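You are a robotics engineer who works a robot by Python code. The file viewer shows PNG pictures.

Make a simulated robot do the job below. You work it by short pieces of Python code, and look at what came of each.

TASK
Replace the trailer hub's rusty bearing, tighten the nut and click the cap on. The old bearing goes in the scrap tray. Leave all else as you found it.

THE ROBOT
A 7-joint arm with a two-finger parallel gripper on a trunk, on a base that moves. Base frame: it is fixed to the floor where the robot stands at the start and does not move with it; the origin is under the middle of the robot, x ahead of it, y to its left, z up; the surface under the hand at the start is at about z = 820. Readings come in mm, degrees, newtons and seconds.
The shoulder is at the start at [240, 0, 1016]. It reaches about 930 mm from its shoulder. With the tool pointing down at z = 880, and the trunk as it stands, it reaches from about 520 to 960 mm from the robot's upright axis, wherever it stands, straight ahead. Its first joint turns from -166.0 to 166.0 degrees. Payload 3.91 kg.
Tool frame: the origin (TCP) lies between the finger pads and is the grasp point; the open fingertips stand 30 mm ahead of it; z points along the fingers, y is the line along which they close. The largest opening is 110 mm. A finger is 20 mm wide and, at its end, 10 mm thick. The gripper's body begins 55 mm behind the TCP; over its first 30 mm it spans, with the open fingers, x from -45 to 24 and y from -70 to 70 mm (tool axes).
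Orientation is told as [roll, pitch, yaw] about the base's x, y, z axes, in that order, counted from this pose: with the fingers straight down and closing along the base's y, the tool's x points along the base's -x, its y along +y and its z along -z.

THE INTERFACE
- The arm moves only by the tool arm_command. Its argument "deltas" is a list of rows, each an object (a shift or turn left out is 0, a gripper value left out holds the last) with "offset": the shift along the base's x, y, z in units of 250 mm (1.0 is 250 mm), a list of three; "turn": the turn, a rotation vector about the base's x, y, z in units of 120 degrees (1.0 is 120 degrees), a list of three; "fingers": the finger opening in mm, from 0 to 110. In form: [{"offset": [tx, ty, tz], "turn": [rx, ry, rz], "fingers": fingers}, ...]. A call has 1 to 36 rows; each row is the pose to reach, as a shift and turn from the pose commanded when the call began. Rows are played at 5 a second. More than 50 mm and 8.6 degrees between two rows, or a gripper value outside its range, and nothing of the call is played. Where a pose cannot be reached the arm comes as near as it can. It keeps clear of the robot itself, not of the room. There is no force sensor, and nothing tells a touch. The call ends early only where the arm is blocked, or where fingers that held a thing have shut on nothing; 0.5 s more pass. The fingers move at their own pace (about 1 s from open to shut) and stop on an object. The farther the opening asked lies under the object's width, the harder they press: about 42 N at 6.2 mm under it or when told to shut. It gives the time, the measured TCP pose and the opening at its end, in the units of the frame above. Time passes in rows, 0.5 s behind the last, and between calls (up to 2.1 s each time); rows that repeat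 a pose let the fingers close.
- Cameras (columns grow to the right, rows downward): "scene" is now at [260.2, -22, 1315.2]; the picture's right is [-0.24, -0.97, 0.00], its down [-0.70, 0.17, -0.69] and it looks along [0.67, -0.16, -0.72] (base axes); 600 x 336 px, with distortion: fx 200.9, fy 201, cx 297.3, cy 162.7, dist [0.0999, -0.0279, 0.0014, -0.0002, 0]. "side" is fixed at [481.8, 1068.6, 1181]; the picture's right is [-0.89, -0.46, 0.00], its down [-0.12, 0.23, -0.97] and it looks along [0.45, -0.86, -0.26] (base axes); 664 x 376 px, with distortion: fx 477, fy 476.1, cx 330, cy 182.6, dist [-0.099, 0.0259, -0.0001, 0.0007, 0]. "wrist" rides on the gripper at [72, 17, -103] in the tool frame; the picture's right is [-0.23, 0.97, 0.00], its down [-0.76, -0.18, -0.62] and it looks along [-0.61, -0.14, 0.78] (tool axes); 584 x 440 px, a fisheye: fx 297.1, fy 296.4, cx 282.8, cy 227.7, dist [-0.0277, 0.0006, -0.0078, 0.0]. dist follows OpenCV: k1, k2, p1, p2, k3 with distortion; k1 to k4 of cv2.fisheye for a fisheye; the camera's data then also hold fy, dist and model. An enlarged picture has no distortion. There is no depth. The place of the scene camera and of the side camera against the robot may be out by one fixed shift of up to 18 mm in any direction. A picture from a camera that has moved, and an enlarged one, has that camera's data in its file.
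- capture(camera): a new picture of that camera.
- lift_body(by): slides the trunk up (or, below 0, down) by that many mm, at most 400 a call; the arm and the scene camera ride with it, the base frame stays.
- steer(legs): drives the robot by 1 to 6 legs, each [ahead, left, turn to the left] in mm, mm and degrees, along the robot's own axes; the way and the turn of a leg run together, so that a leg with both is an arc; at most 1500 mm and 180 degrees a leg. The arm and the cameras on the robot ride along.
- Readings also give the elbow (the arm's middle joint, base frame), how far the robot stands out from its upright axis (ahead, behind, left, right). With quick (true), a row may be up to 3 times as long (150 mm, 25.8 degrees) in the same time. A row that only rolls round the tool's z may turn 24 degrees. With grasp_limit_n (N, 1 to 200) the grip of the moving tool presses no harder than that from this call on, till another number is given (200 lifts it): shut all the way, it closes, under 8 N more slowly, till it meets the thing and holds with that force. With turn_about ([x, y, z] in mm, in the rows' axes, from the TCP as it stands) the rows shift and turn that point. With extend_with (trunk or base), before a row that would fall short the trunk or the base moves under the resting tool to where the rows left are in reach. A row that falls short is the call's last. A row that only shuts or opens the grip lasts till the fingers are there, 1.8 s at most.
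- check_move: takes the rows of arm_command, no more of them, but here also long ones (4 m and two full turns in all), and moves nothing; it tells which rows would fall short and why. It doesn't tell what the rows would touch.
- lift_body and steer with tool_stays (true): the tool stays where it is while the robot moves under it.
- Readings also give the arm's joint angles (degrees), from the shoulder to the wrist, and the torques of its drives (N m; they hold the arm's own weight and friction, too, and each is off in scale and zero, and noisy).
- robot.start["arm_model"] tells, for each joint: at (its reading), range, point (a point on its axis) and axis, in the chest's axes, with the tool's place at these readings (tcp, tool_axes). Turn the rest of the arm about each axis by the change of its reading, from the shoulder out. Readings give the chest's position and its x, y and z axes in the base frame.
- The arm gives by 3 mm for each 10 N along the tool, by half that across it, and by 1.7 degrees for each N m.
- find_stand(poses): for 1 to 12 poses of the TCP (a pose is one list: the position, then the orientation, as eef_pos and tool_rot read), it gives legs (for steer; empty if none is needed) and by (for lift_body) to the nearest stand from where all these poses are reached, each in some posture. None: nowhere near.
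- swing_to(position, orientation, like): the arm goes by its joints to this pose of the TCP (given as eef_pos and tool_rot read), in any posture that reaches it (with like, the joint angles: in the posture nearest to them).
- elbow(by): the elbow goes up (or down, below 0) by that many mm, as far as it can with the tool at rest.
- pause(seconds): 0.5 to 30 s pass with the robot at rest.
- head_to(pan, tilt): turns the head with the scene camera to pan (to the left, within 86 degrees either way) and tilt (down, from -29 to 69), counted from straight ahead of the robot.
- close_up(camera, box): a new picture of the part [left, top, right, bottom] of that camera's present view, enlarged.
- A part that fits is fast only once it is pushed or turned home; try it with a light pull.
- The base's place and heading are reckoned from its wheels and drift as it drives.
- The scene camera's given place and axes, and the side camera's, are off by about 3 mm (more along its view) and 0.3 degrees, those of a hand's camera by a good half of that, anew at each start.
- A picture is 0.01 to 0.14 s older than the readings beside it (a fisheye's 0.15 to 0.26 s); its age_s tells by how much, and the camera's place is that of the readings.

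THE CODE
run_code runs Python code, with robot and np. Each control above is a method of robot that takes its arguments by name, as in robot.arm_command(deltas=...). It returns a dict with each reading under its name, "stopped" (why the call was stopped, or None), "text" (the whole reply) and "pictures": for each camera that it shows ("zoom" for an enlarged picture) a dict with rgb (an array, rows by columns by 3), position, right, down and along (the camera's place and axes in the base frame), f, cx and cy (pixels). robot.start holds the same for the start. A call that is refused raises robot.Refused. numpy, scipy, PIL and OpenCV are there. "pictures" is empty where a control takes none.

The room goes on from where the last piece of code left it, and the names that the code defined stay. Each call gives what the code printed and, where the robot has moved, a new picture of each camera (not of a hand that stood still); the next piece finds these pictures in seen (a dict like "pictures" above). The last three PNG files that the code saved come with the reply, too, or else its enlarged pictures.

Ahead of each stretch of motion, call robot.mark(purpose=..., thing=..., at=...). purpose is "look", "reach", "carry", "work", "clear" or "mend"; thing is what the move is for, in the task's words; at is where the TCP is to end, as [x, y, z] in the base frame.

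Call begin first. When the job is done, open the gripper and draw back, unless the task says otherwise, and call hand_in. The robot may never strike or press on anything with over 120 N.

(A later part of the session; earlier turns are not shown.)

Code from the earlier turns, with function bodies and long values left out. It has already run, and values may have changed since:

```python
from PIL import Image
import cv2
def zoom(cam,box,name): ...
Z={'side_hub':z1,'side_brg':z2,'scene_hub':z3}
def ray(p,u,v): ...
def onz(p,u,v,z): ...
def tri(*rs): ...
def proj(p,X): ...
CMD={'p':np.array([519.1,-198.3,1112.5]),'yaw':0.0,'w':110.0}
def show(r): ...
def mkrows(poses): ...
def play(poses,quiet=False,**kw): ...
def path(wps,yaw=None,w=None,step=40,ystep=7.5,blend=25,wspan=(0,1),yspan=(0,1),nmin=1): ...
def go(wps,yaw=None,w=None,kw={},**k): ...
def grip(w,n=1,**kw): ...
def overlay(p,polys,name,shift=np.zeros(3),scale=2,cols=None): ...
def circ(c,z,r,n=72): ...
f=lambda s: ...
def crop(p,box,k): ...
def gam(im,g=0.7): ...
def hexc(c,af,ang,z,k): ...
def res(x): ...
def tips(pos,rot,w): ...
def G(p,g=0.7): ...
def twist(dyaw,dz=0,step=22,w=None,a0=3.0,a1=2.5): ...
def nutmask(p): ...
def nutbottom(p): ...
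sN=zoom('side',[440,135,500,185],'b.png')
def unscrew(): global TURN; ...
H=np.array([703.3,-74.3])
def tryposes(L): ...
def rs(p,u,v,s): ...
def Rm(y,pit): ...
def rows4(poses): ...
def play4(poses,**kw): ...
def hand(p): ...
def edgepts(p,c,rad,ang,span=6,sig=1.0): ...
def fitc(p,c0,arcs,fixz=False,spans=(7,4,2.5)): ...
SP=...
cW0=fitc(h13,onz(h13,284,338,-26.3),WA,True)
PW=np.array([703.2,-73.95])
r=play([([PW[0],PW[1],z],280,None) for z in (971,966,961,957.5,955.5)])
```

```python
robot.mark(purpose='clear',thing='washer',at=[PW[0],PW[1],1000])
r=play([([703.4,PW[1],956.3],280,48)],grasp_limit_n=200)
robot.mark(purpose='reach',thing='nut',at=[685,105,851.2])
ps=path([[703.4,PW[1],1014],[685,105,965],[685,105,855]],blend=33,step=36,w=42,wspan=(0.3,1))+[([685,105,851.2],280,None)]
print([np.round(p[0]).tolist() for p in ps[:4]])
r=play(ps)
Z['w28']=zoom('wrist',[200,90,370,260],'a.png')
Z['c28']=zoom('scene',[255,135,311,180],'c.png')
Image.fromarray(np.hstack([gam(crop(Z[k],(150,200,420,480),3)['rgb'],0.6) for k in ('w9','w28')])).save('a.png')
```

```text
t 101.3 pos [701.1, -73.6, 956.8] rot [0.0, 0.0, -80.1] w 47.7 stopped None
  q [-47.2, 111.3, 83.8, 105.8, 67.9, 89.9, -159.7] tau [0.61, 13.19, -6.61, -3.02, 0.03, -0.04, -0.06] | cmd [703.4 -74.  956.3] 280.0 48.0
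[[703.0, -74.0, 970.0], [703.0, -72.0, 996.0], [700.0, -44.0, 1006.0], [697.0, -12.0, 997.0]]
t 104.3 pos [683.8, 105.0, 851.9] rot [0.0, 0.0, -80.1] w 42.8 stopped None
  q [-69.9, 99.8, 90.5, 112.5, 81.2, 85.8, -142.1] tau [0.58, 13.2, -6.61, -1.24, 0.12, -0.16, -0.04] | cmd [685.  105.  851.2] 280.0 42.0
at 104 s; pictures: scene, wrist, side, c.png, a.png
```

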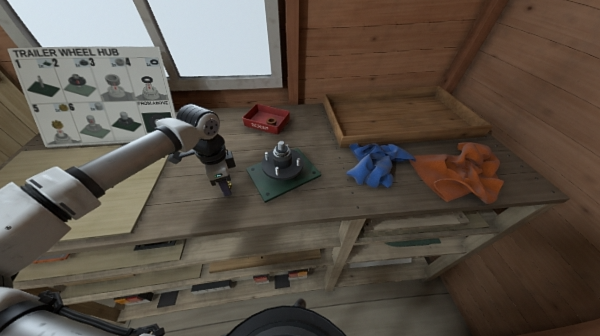

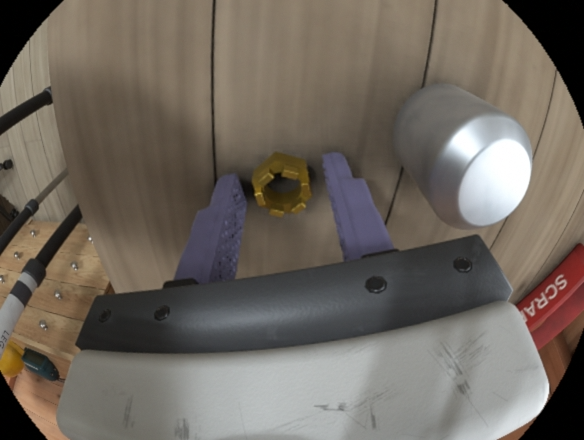

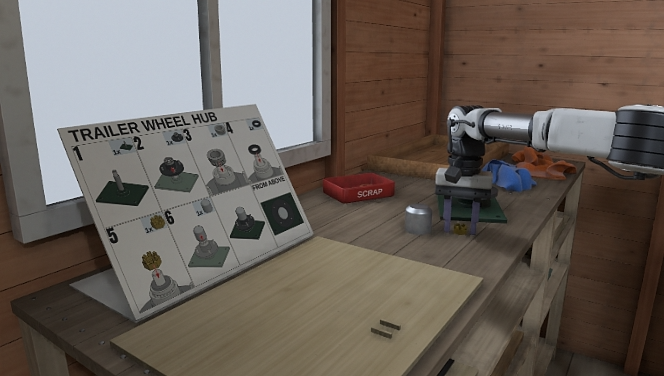

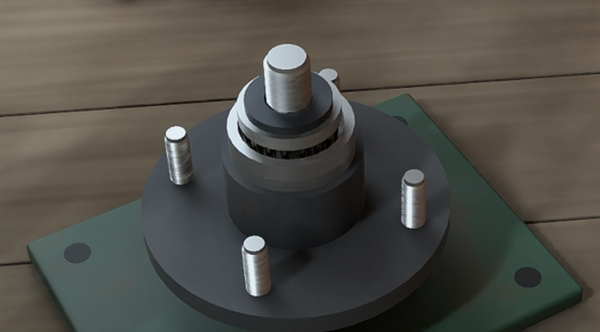

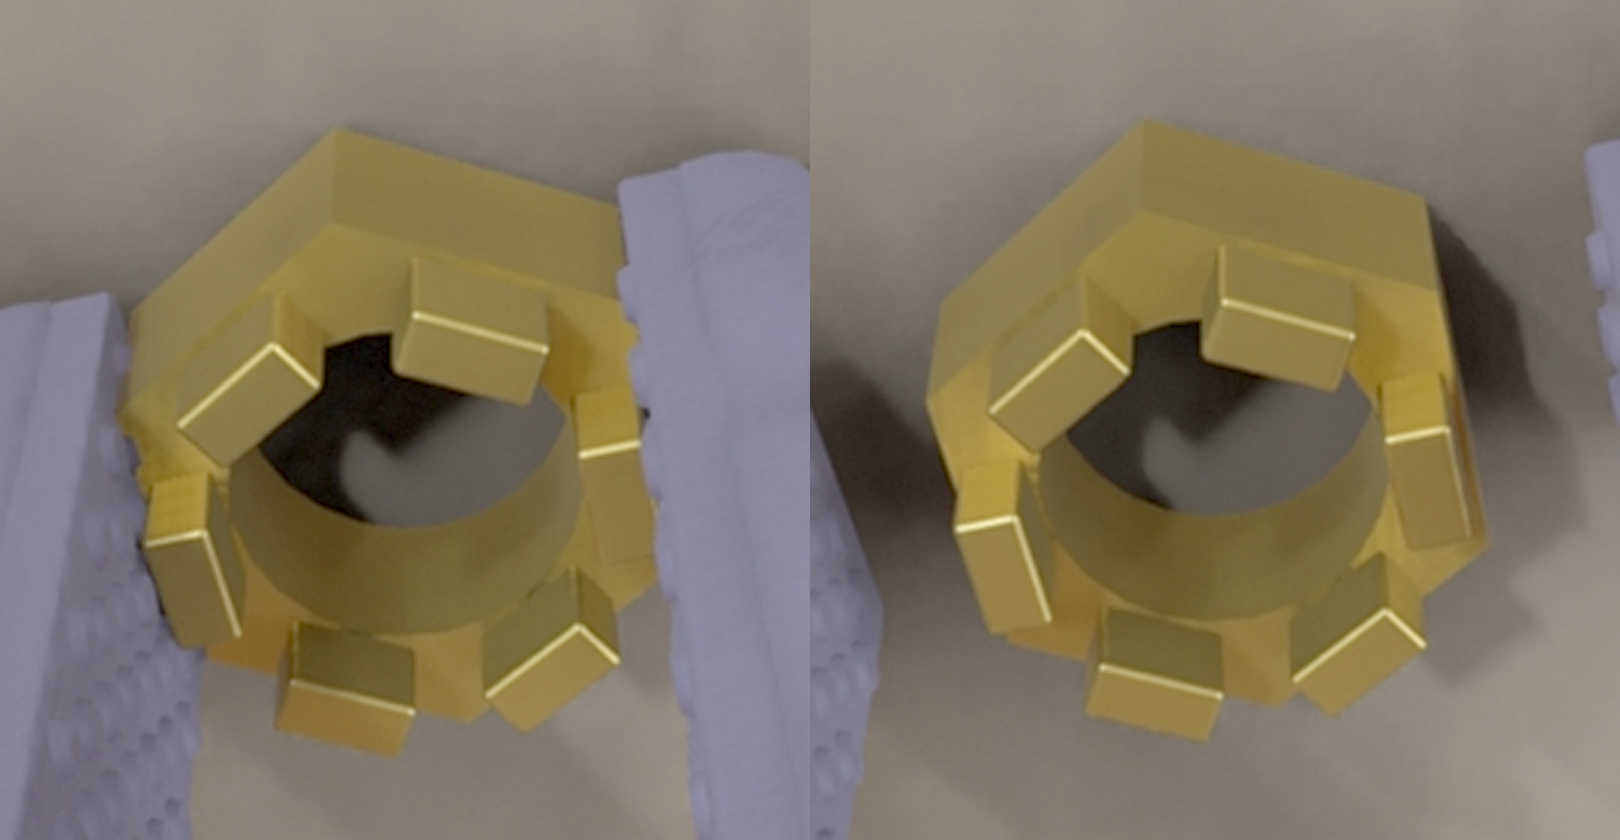

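```python
r=grip(0)
if 25<r['width']<27.5:
    robot.mark(purpose='carry',thing='nut',at=[H[0],H[1],967])
    ps=path([[685,105,965],[H[0],H[1],1018],[H[0],H[1],989]],blend=38,step=36)+[([H[0],H[1],985],280,None)]
    print([np.round(p[0]).tolist() for p in ps[-6:]])
    r=play(ps)
    Z['s29']=zoom('side',[440,135,500,185],'b.png')
    Z['w29']=zoom('wrist',[200,90,370,260],'a.png')
    def shift(a,b,box,m=12):
        l,t,r_,b_=box
        A=cv2.resize(np.sqrt(a['rgb'][t:b_,l:r_].astype(np.float32)),None,fx=4,fy=4,interpolation=cv2.INTER_CUBIC)
        Bm=cv2.resize(np.sqrt(b['rgb'][t-m:b_+m,l-m:r_+m].astype(np.float32)),None,fx=4,fy=4,interpolation=cv2.INTER_CUBIC)
        R_=cv2.matchTemplate(Bm,A,cv2.TM_CCOEFF_NORMED);_,v,_,loc=cv2.minMaxLoc(R_)
        return np.array(loc)/4-m,round(v,2)
    print('nut in hand',shift(Z['w_nutabove'],Z['w29'],(212,280,335,335)),shift(Z['w_nutabove'],Z['w29'],(240,400,355,445)))
    print('side nut',shift(Z['s_nutabove'],Z['s29'],(315,80,395,135),22),'finger',shift(Z['s_nutabove'],Z['s29'],(400,40,455,145),22))
    for k,zz in (('w_nutabove',990),('w29',985)):
        h=hand(Z[k]);print(k,fitc(h,[0,0,915.5-zz],SP[:1],True,spans=(8,4,2.5)))
    Image.fromarray(np.hstack([gam(crop(Z[k],(250,60,460,280),4)['rgb']) for k in ('s_nutabove','s29')])).save('b.png')
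    Image.fromarray(np.hstack([gam(crop(Z[k],(150,90,420,470),3)['rgb'],0.6) for k in ('w_nutabove','w29')])).save('a.png')
```

```text
t 105.2 pos [683.7, 104.9, 851.8] rot [0.0, -0.1, -80.1] w 26.0 stopped None
  q [-69.9, 99.8, 90.5, 112.5, 81.2, 85.8, -142.2] tau [0.53, 13.47, -6.89, -1.39, 0.04, -0.06, -0.03] | cmd [685.  105.  851.2] 280.0 0.0
[[696.0, -1.0, 996.0], [699.0, -35.0, 1006.0], [702.0, -64.0, 1012.0], [703.0, -74.0, 999.0], [703.0, -74.0, 989.0], [703.0, -74.0, 985.0]]
t 108.0 pos [703.2, -72.9, 985.1] rot [0.1, 0.1, -80.1] w 26.0 stopped None
  q [-47.0, 113.2, 81.5, 103.6, 65.6, 92.3, -158.8] tau [0.35, 12.58, -6.76, -2.82, 0.03, -0.06, -0.01] | cmd [703.3 -74.3 985. ] 280.0 0.0
nut in hand (array([0.75, 2.25]), 0.98) (array([0.25, 2.25]), 0.95)
side nut (array([-2.75, 14.75]), 0.91) finger (array([-2.5 , 15.75]), 0.92)
w_nutabove (array([  0.22,   0.  , -74.5 ]), 0.28761463382940244)
w29 (array([ -0.96,   0.09, -69.5 ]), 0.19837098118369362)
at 108 s; pictures: scene, wrist, side, b.png, a.png
```

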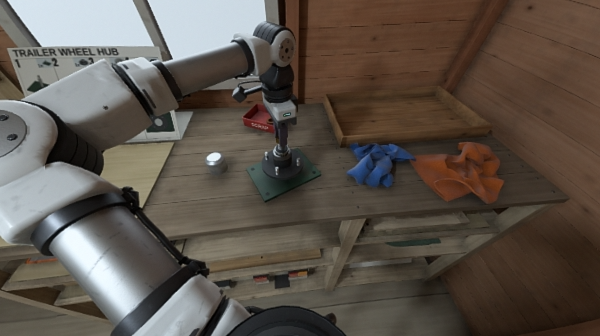

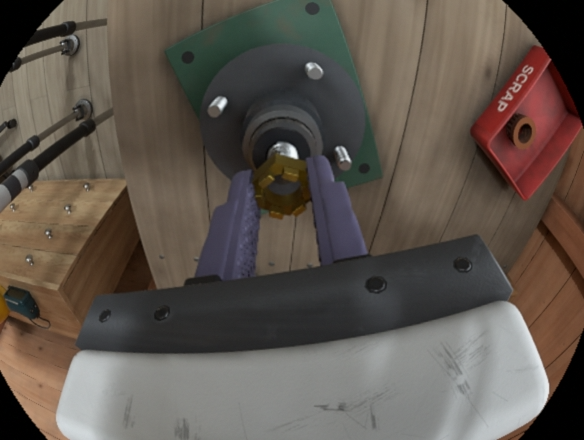

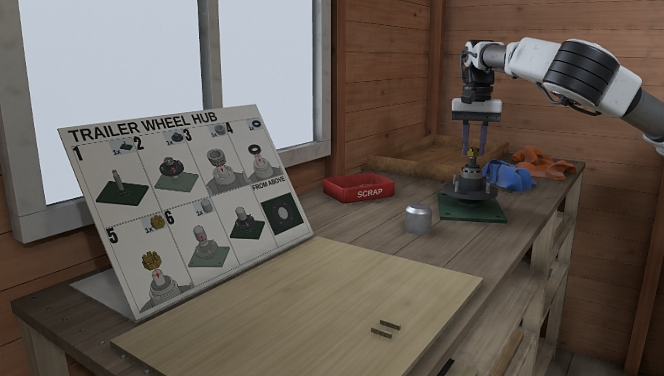

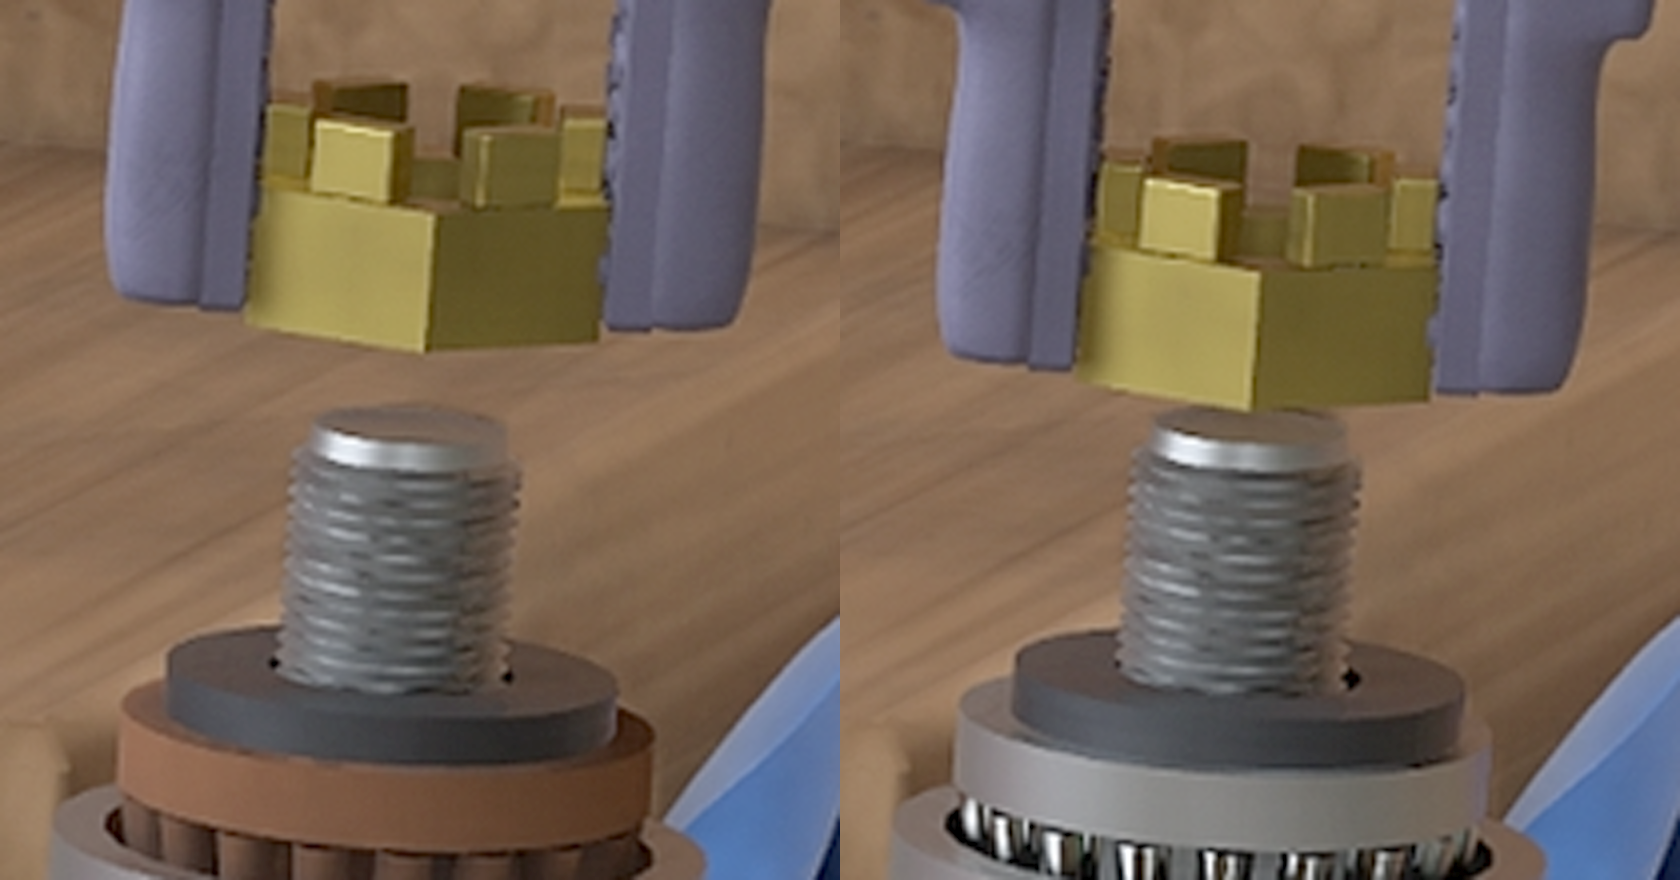

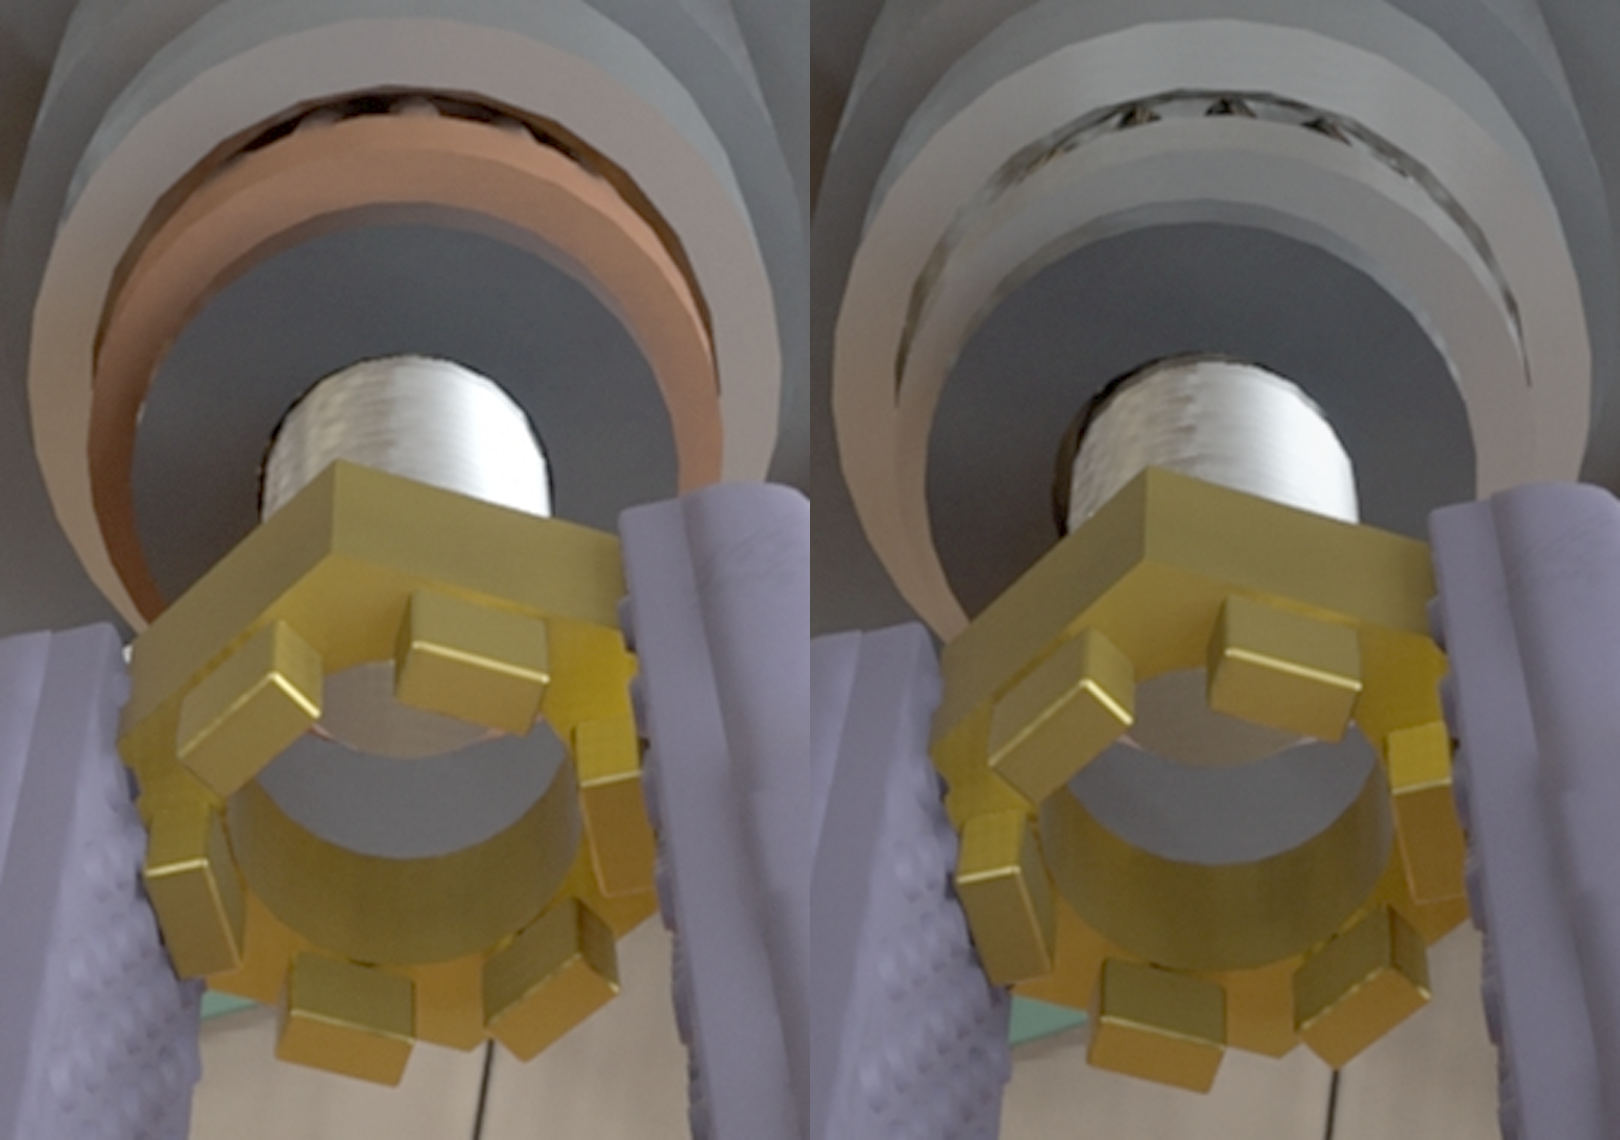

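```python
PN=np.array([703.3,-73.8])
r=play([([PN[0],PN[1],z],280,None) for z in (983,981,979,977,974.5)])
sA=zoom('side',[440,135,500,185],'b.png')
def gap(s): return (nutbottom(sN)-nutbottom(s))/3.07+1225/360*1.5
print('gap',gap(sA))
if gap(sA)<15.2:
    r=play([([PN[0]+0.1,PN[1]-0.1,z],280,None) for z in (971.5,968.5,966.3,964.8)])
Z['s30']=zoom('side',[440,135,500,185],'b.png');print('gap',gap(Z['s30']))
Z['w30']=zoom('wrist',[200,90,370,260],'a.png')
Image.fromarray(np.hstack([gam(crop(q,(250,110,460,290),4)['rgb']) for q in (sN,Z['s30'])])).save('b.png')
```

```text
t 109.2 pos [703.4, -73.2, 974.3] rot [0.0, 0.0, -80.1] w 26.0 stopped None
  q [-47.1, 112.6, 82.3, 104.4, 66.3, 91.4, -159.0] tau [0.54, 12.96, -6.38, -2.56, 0.1, -0.11, -0.07] | cmd [703.3 -73.8 974.5] 280.0 0.0
gap 13.249320711162625
t 110.2 pos [702.1, -72.8, 966.8] rot [0.1, 0.0, -80.1] w 26.0 stopped None
  q [-47.1, 112.1, 83.0, 104.9, 66.9, 90.7, -159.2] tau [0.96, 11.09, -4.76, -2.23, 0.03, -0.1, 0.0] | cmd [703.4 -73.9 964.8] 280.0 0.0
gap 5.965341168609197
at 110 s; pictures: scene, wrist, side, a.png, b.png
```

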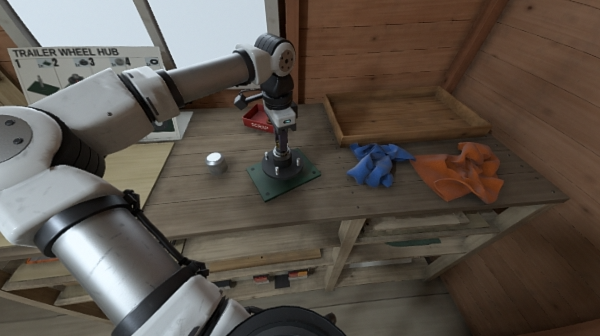

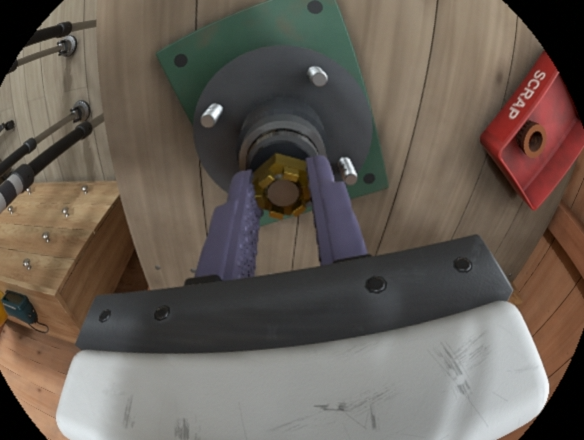

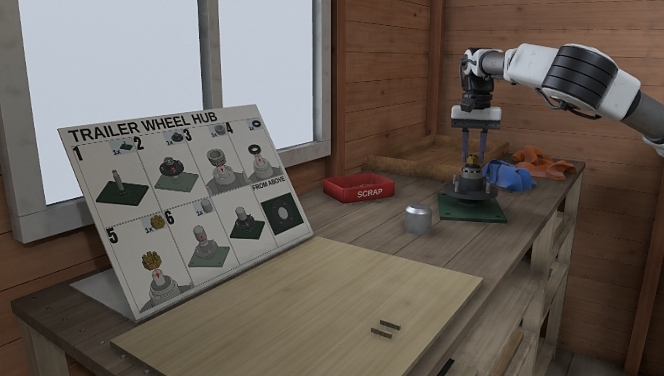

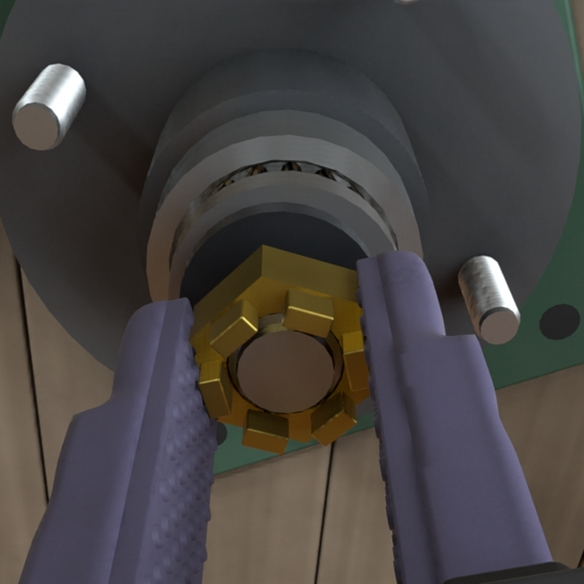

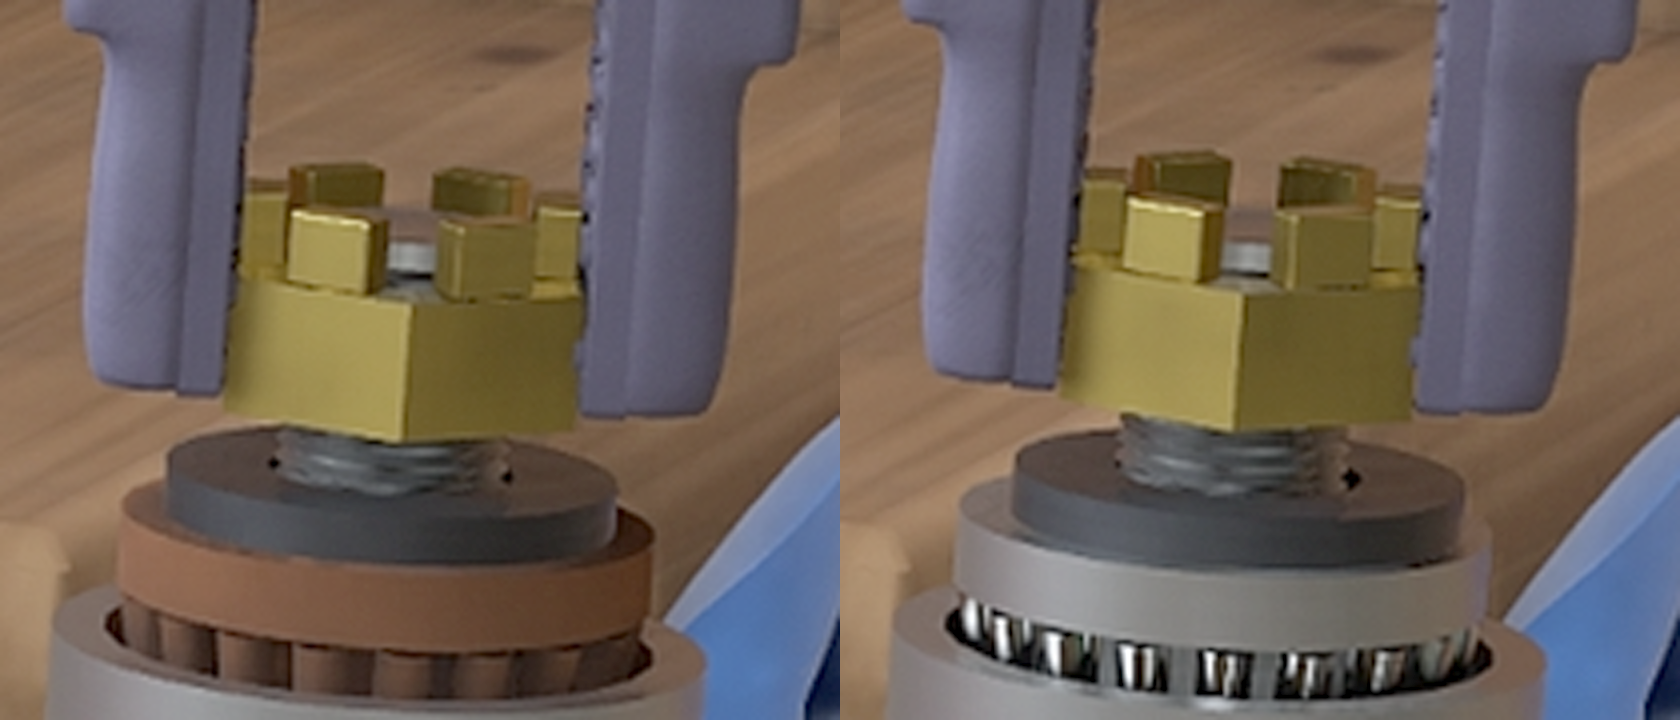

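```python
robot.mark(purpose='work',thing='nut',at=[H[0],H[1],961.3])
ps=twist(-320,-0.6,step=23,a0=4,a1=2)
ps=[(np.r_[PN+(H-PN)*min(1,(i+1)/5),p[2]],y,w) for i,(p,y,w) in enumerate(ps)]
r=play(ps);TIN=320
Z['w31']=zoom('wrist',[200,90,370,260],'a.png')
Z['s31']=zoom('side',[440,135,500,185],'b.png');print('gap',gap(Z['s31']))
Image.fromarray(np.hstack([gam(crop(Z[k],(190,200,380,460),3)['rgb'],0.6) for k in ('w30','w31')])).save('a.png')
Image.fromarray(np.hstack([gam(crop(Z[k],(250,110,460,290),4)['rgb']) for k in ('s30','s31')])).save('b.png')
```

```text
t 113.8 pos [702.7, -72.9, 966.3] rot [0.0, 0.1, -40.1] w 26.0 stopped None
  q [-44.7, 100.5, 74.9, 105.0, 75.6, 101.6, 157.0] tau [1.54, 12.73, -5.8, -2.37, 0.46, -0.44, 0.02] | cmd [703.3 -74.3 964.2] -40.0 0.0
gap 4.753710389326779
at 114 s; pictures: scene, wrist, side, a.png, b.png
```

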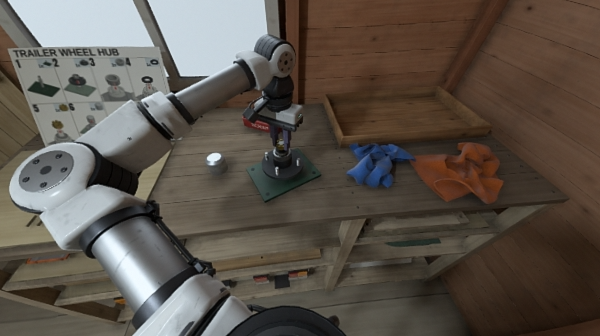

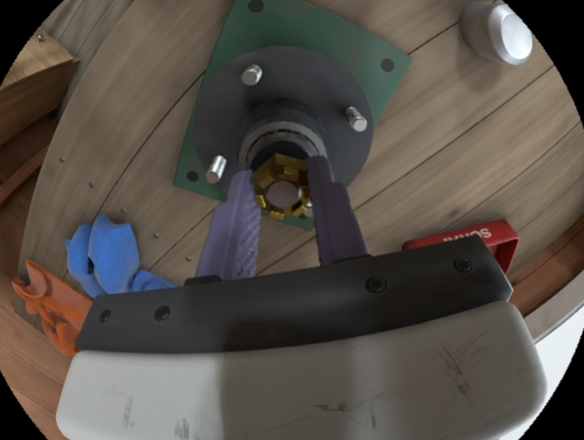

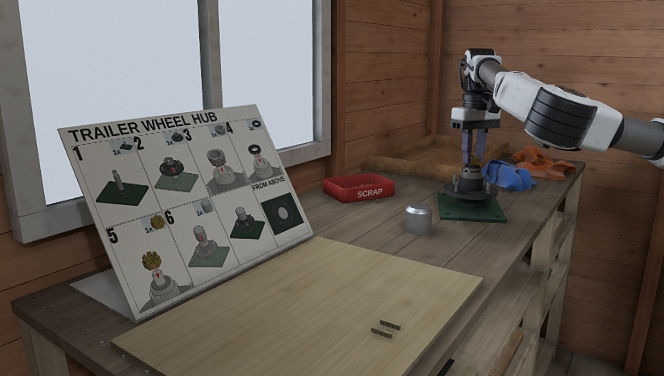

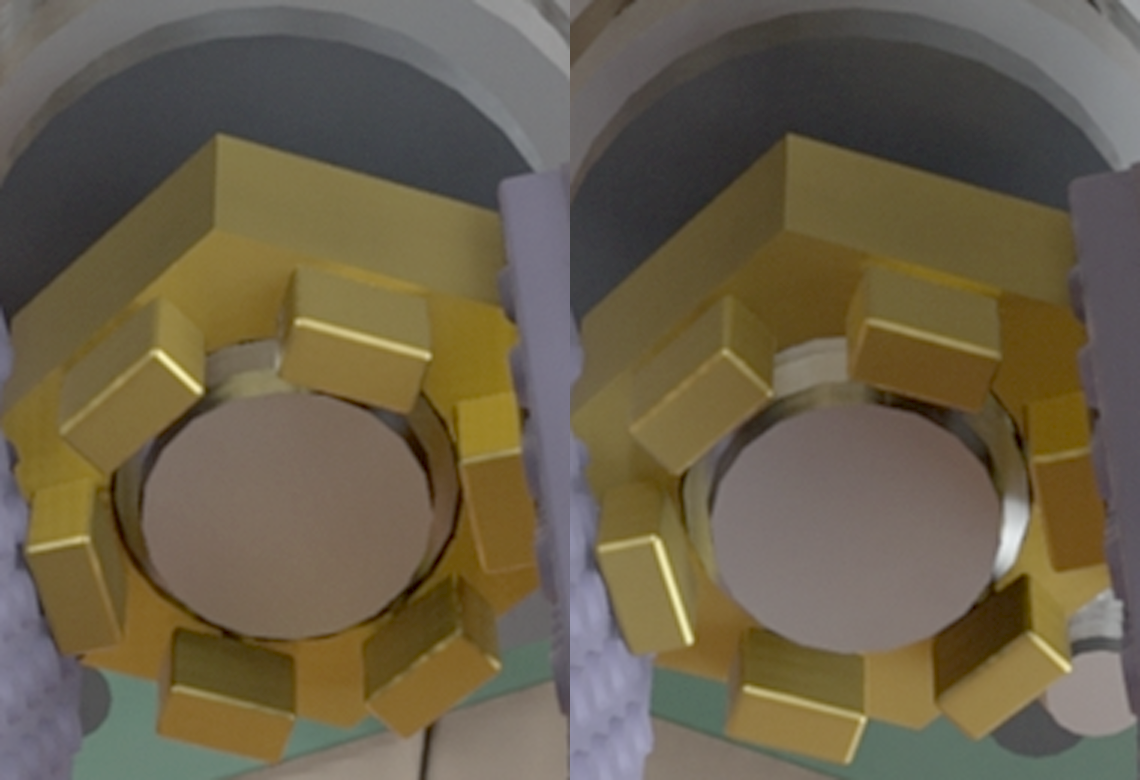

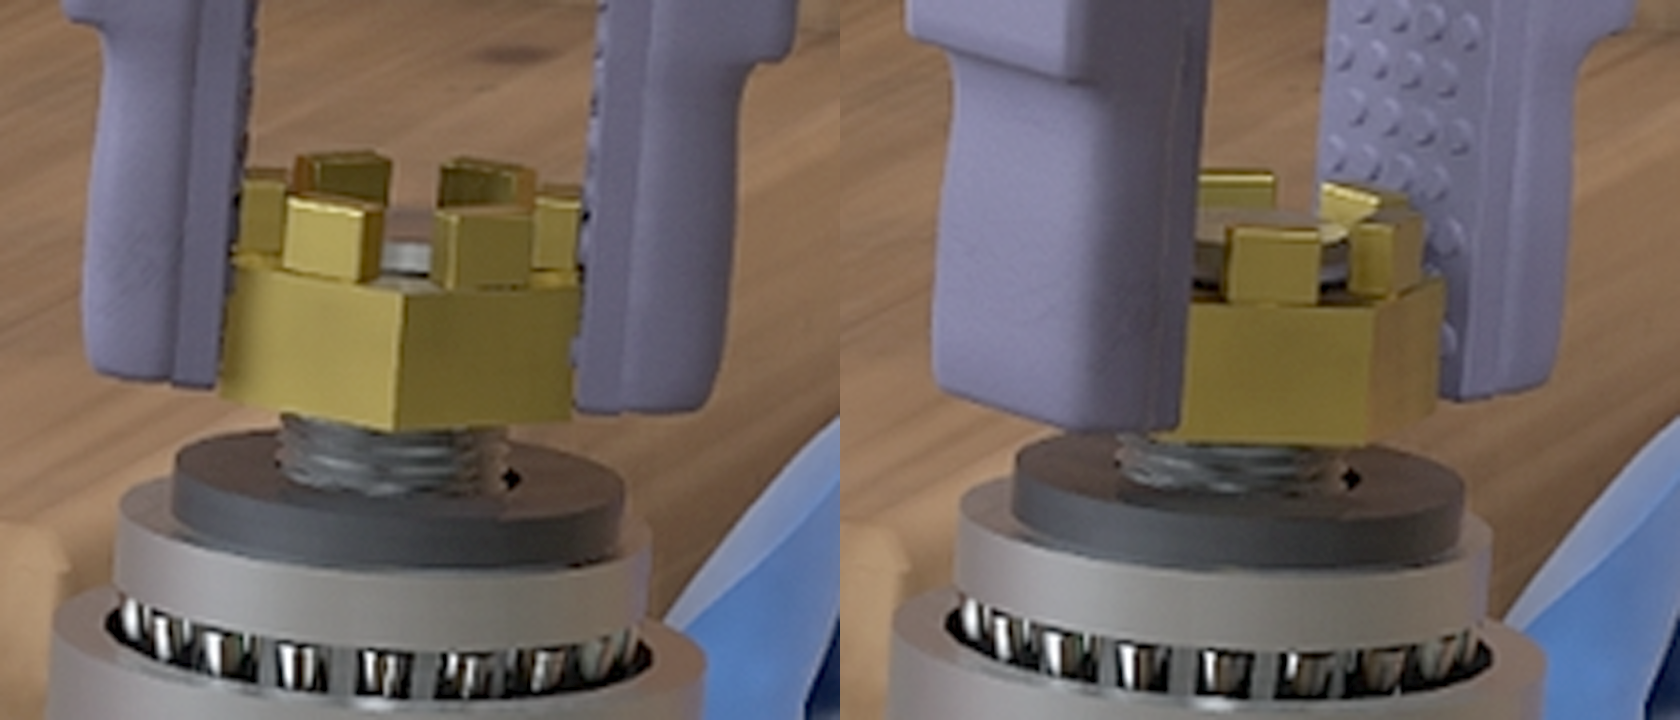

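```python
H=np.array([703.1,-74.3])
def regrip(back=300):
    z0=961.7+6.0-TIN/360*1.5
    ps=[(CMD['p'],CMD['yaw'],42)]+twist(back,z0-CMD['p'][2],step=23.5,a0=2,a1=2)
    ps=[ps[0]]+[(np.r_[H,p[2]],y,w) for p,y,w in ps[1:]]
    return play(ps+[(ps[-1][0],ps[-1][1],0)])
g0=gap(Z['s31'])
for i in range(3):
    r=regrip()
    if r['stopped'] or not 25<r['width']<27: break
    r=play(twist(-300,-1.5,step=23.5,a0=2,a1=2));TIN+=300
    s=zoom('side',[440,135,500,185],'b.png');g=gap(s);print('TIN',TIN,'gap',g)
    if r['stopped'] or abs(g0-g-1.25)>0.35 or abs(r['joint torques'][6])>0.25: break
    g0=g
Z['w32']=zoom('wrist',[200,90,370,260],'a.png')
Image.fromarray(np.hstack([gam(crop(q,(250,110,460,290),4)['rgb']) for q in (Z['s6'],s)])).save('b.png')
```

```text
t 118.6 pos [703.3, -74.6, 967.3] rot [0.1, -0.1, -100.1] w 26.0 stopped None
  q [-47.0, 110.7, 82.2, 105.2, 68.1, 91.5, -139.9] tau [0.46, 12.86, -6.39, -2.27, -0.21, 0.17, 0.01] | cmd [703.1 -74.3 966.4] 260.0 0.0
t 122.0 pos [703.3, -75.0, 965.9] rot [0.1, -0.2, -40.3] w 26.0 stopped None
  q [-44.9, 101.2, 75.4, 105.1, 75.2, 100.9, 157.3] tau [0.55, 12.35, -5.87, -1.6, 0.0, 0.08, -0.01] | cmd [703.1 -74.3 964.9] -40.0 0.0
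TIN 620 gap 3.5250071963688767
t 126.8 pos [703.1, -73.7, 964.9] rot [0.1, 0.0, -100.0] w 26.0 stopped None
  q [-47.0, 111.0, 82.6, 105.2, 67.9, 91.2, -139.8] tau [0.7, 12.92, -6.49, -2.9, -0.04, -0.19, 0.0] | cmd [703.1 -74.3 965.1] 260.0 0.0
t 130.1 pos [703.2, -73.2, 963.4] rot [0.1, 0.0, -40.2] w 26.0 stopped None
  q [-44.9, 100.7, 75.3, 105.3, 75.6, 101.1, 157.1] tau [0.96, 13.19, -7.04, -1.63, -0.12, -0.03, -0.08] | cmd [703.1 -74.3 963.6] -40.0 0.0
TIN 920 gap 2.3115460791513733
t 134.8 pos [703.7, -73.1, 963.1] rot [0.0, 0.0, -99.8] w 26.0 stopped None
  q [-47.1, 111.8, 83.3, 105.2, 67.2, 90.4, -139.7] tau [0.43, 12.68, -6.55, -2.59, -0.04, 0.02, -0.04] | cmd [703.1 -74.3 963.9] 260.0 0.0
t 138.1 pos [703.0, -74.5, 962.1] rot [0.0, 0.0, -40.2] w 26.0 stopped None
  q [-45.3, 101.9, 76.5, 105.4, 74.7, 99.6, 157.4] tau [0.49, 13.26, -6.89, -2.03, 0.08, 0.06, -0.01] | cmd [703.1 -74.3 962.4] -40.0 0.0
TIN 1220 gap -0.7911300539765715
at 138 s; pictures: scene, wrist, side, a.png, b.png
```

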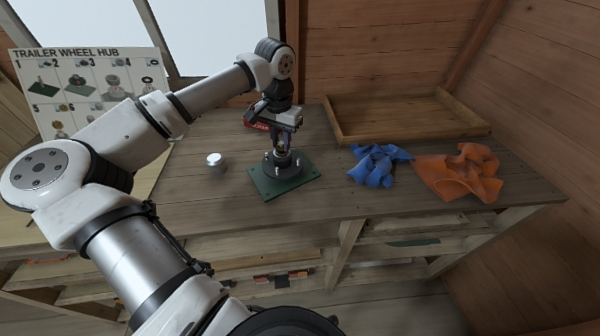

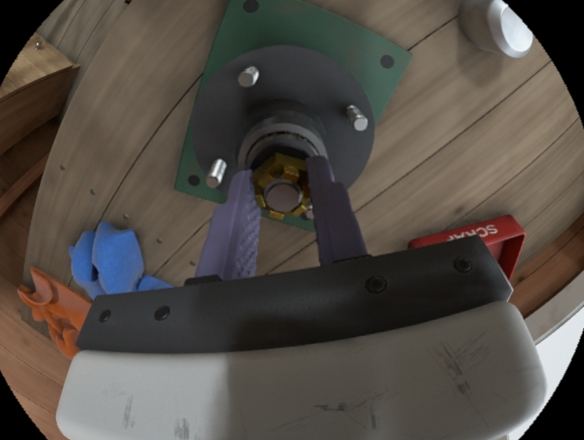

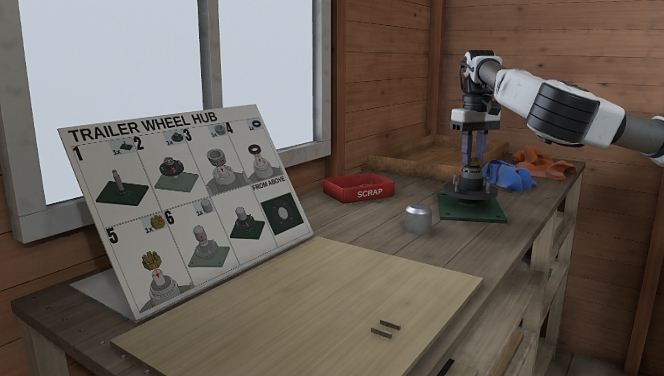

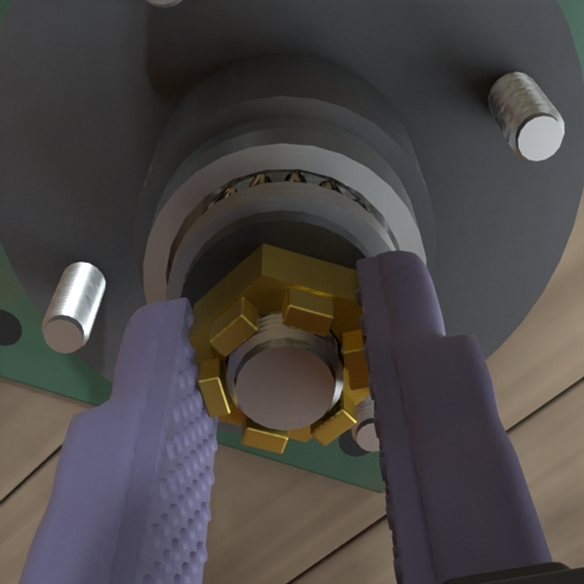

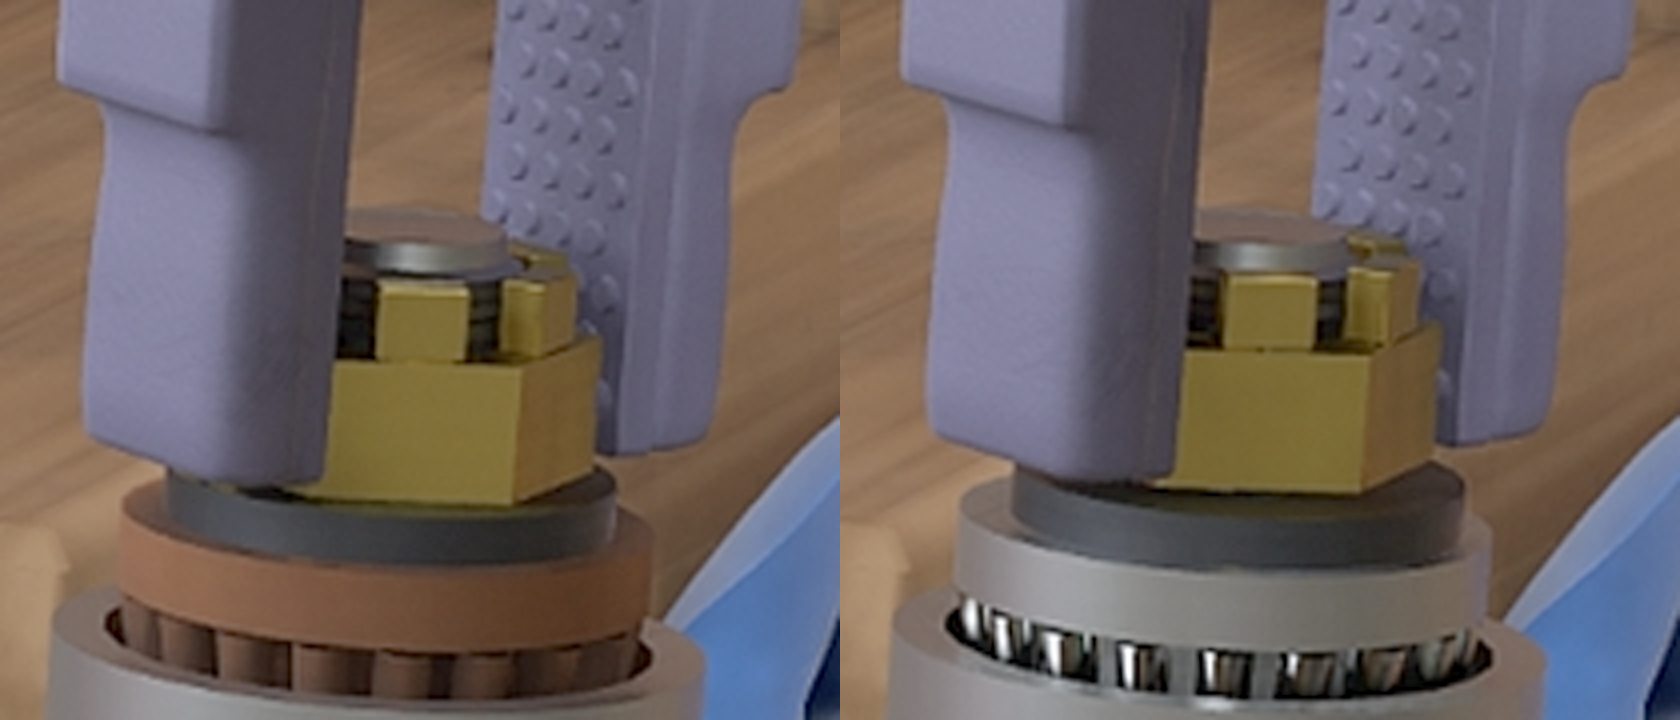

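```python
r=regrip()
Z['w33']=zoom('wrist',[200,90,370,260],'a.png')
if 25<r['width']<27:
    r=play(twist(-200,-1.0,step=22,a0=2,a1=3));TIN+=200
    for i in range(5):
        if abs(r['joint torques'][6])>0.3 or r['width']>26.6 or r['stopped']: break
        r=play([(CMD['p']-[0,0,0.03],CMD['yaw']-7,None)]);TIN+=7
print(TIN)
Z['w34']=zoom('wrist',[200,90,370,260],'a.png')
s=zoom('side',[440,135,500,185],'b.png')
Image.fromarray(np.hstack([gam(crop(Z[k],(170,200,400,460),3)['rgb'],0.6) for k in ('w33','w34')])).save('a.png')
Image.fromarray(np.hstack([gam(crop(q,(250,110,460,290),4)['rgb']) for q in (Z['s5'],s)])).save('b.png')
```

```text
t 142.6 pos [703.0, -73.5, 963.2] rot [0.2, -0.1, -99.8] w 26.0 stopped None
  q [-46.9, 110.3, 82.3, 105.3, 68.4, 91.6, -140.2] tau [0.89, 13.16, -6.24, -2.8, -0.1, 0.07, 0.03] | cmd [703.1 -74.3 962.6] 260.0 0.0
t 145.3 pos [702.2, -74.7, 961.8] rot [-0.1, -0.1, 60.0] w 26.0 stopped None
  q [-45.6, 103.4, 77.5, 105.3, 73.7, 98.1, 57.5] tau [0.6, 12.27, -5.61, -1.93, -0.13, 0.22, 0.04] | cmd [703.1 -74.3 961.6] 60.0 0.0
t 146.0 pos [702.2, -74.7, 961.7] rot [0.0, -0.1, 53.0] w 26.0 stopped None
  q [-45.4, 102.8, 77.1, 105.3, 74.1, 98.7, 64.5] tau [0.58, 12.22, -5.84, -1.77, 0.03, 0.11, 0.13] | cmd [703.1 -74.3 961.6] 53.0 0.0
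t 146.5 pos [702.2, -74.7, 961.7] rot [0.0, -0.1, 46.4] w 26.0 stopped None
  q [-45.3, 102.2, 76.7, 105.4, 74.6, 99.3, 70.9] tau [0.69, 12.58, -5.97, -1.6, 0.1, 0.22, 0.09] | cmd [703.1 -74.3 961.6] 46.0 0.0
t 147.0 pos [702.2, -74.6, 961.7] rot [-0.1, -0.1, 39.2] w 26.0 stopped None
  q [-45.1, 101.6, 76.2, 105.4, 75.0, 99.9, 77.9] tau [0.79, 12.51, -5.94, -1.65, 0.06, 0.16, 0.13] | cmd [703.1 -74.3 961.5] 39.0 0.0
t 147.6 pos [702.6, -74.3, 961.6] rot [-0.2, -0.1, 33.4] w 26.9 stopped None
  q [-45.5, 102.7, 77.0, 105.3, 74.2, 98.8, 84.0] tau [1.09, 12.9, -5.67, -1.44, -0.07, 0.17, 0.57] | cmd [703.1 -74.3 961.5] 32.0 0.0
1448
at 148 s; pictures: scene, wrist, side, a.png, b.png
```

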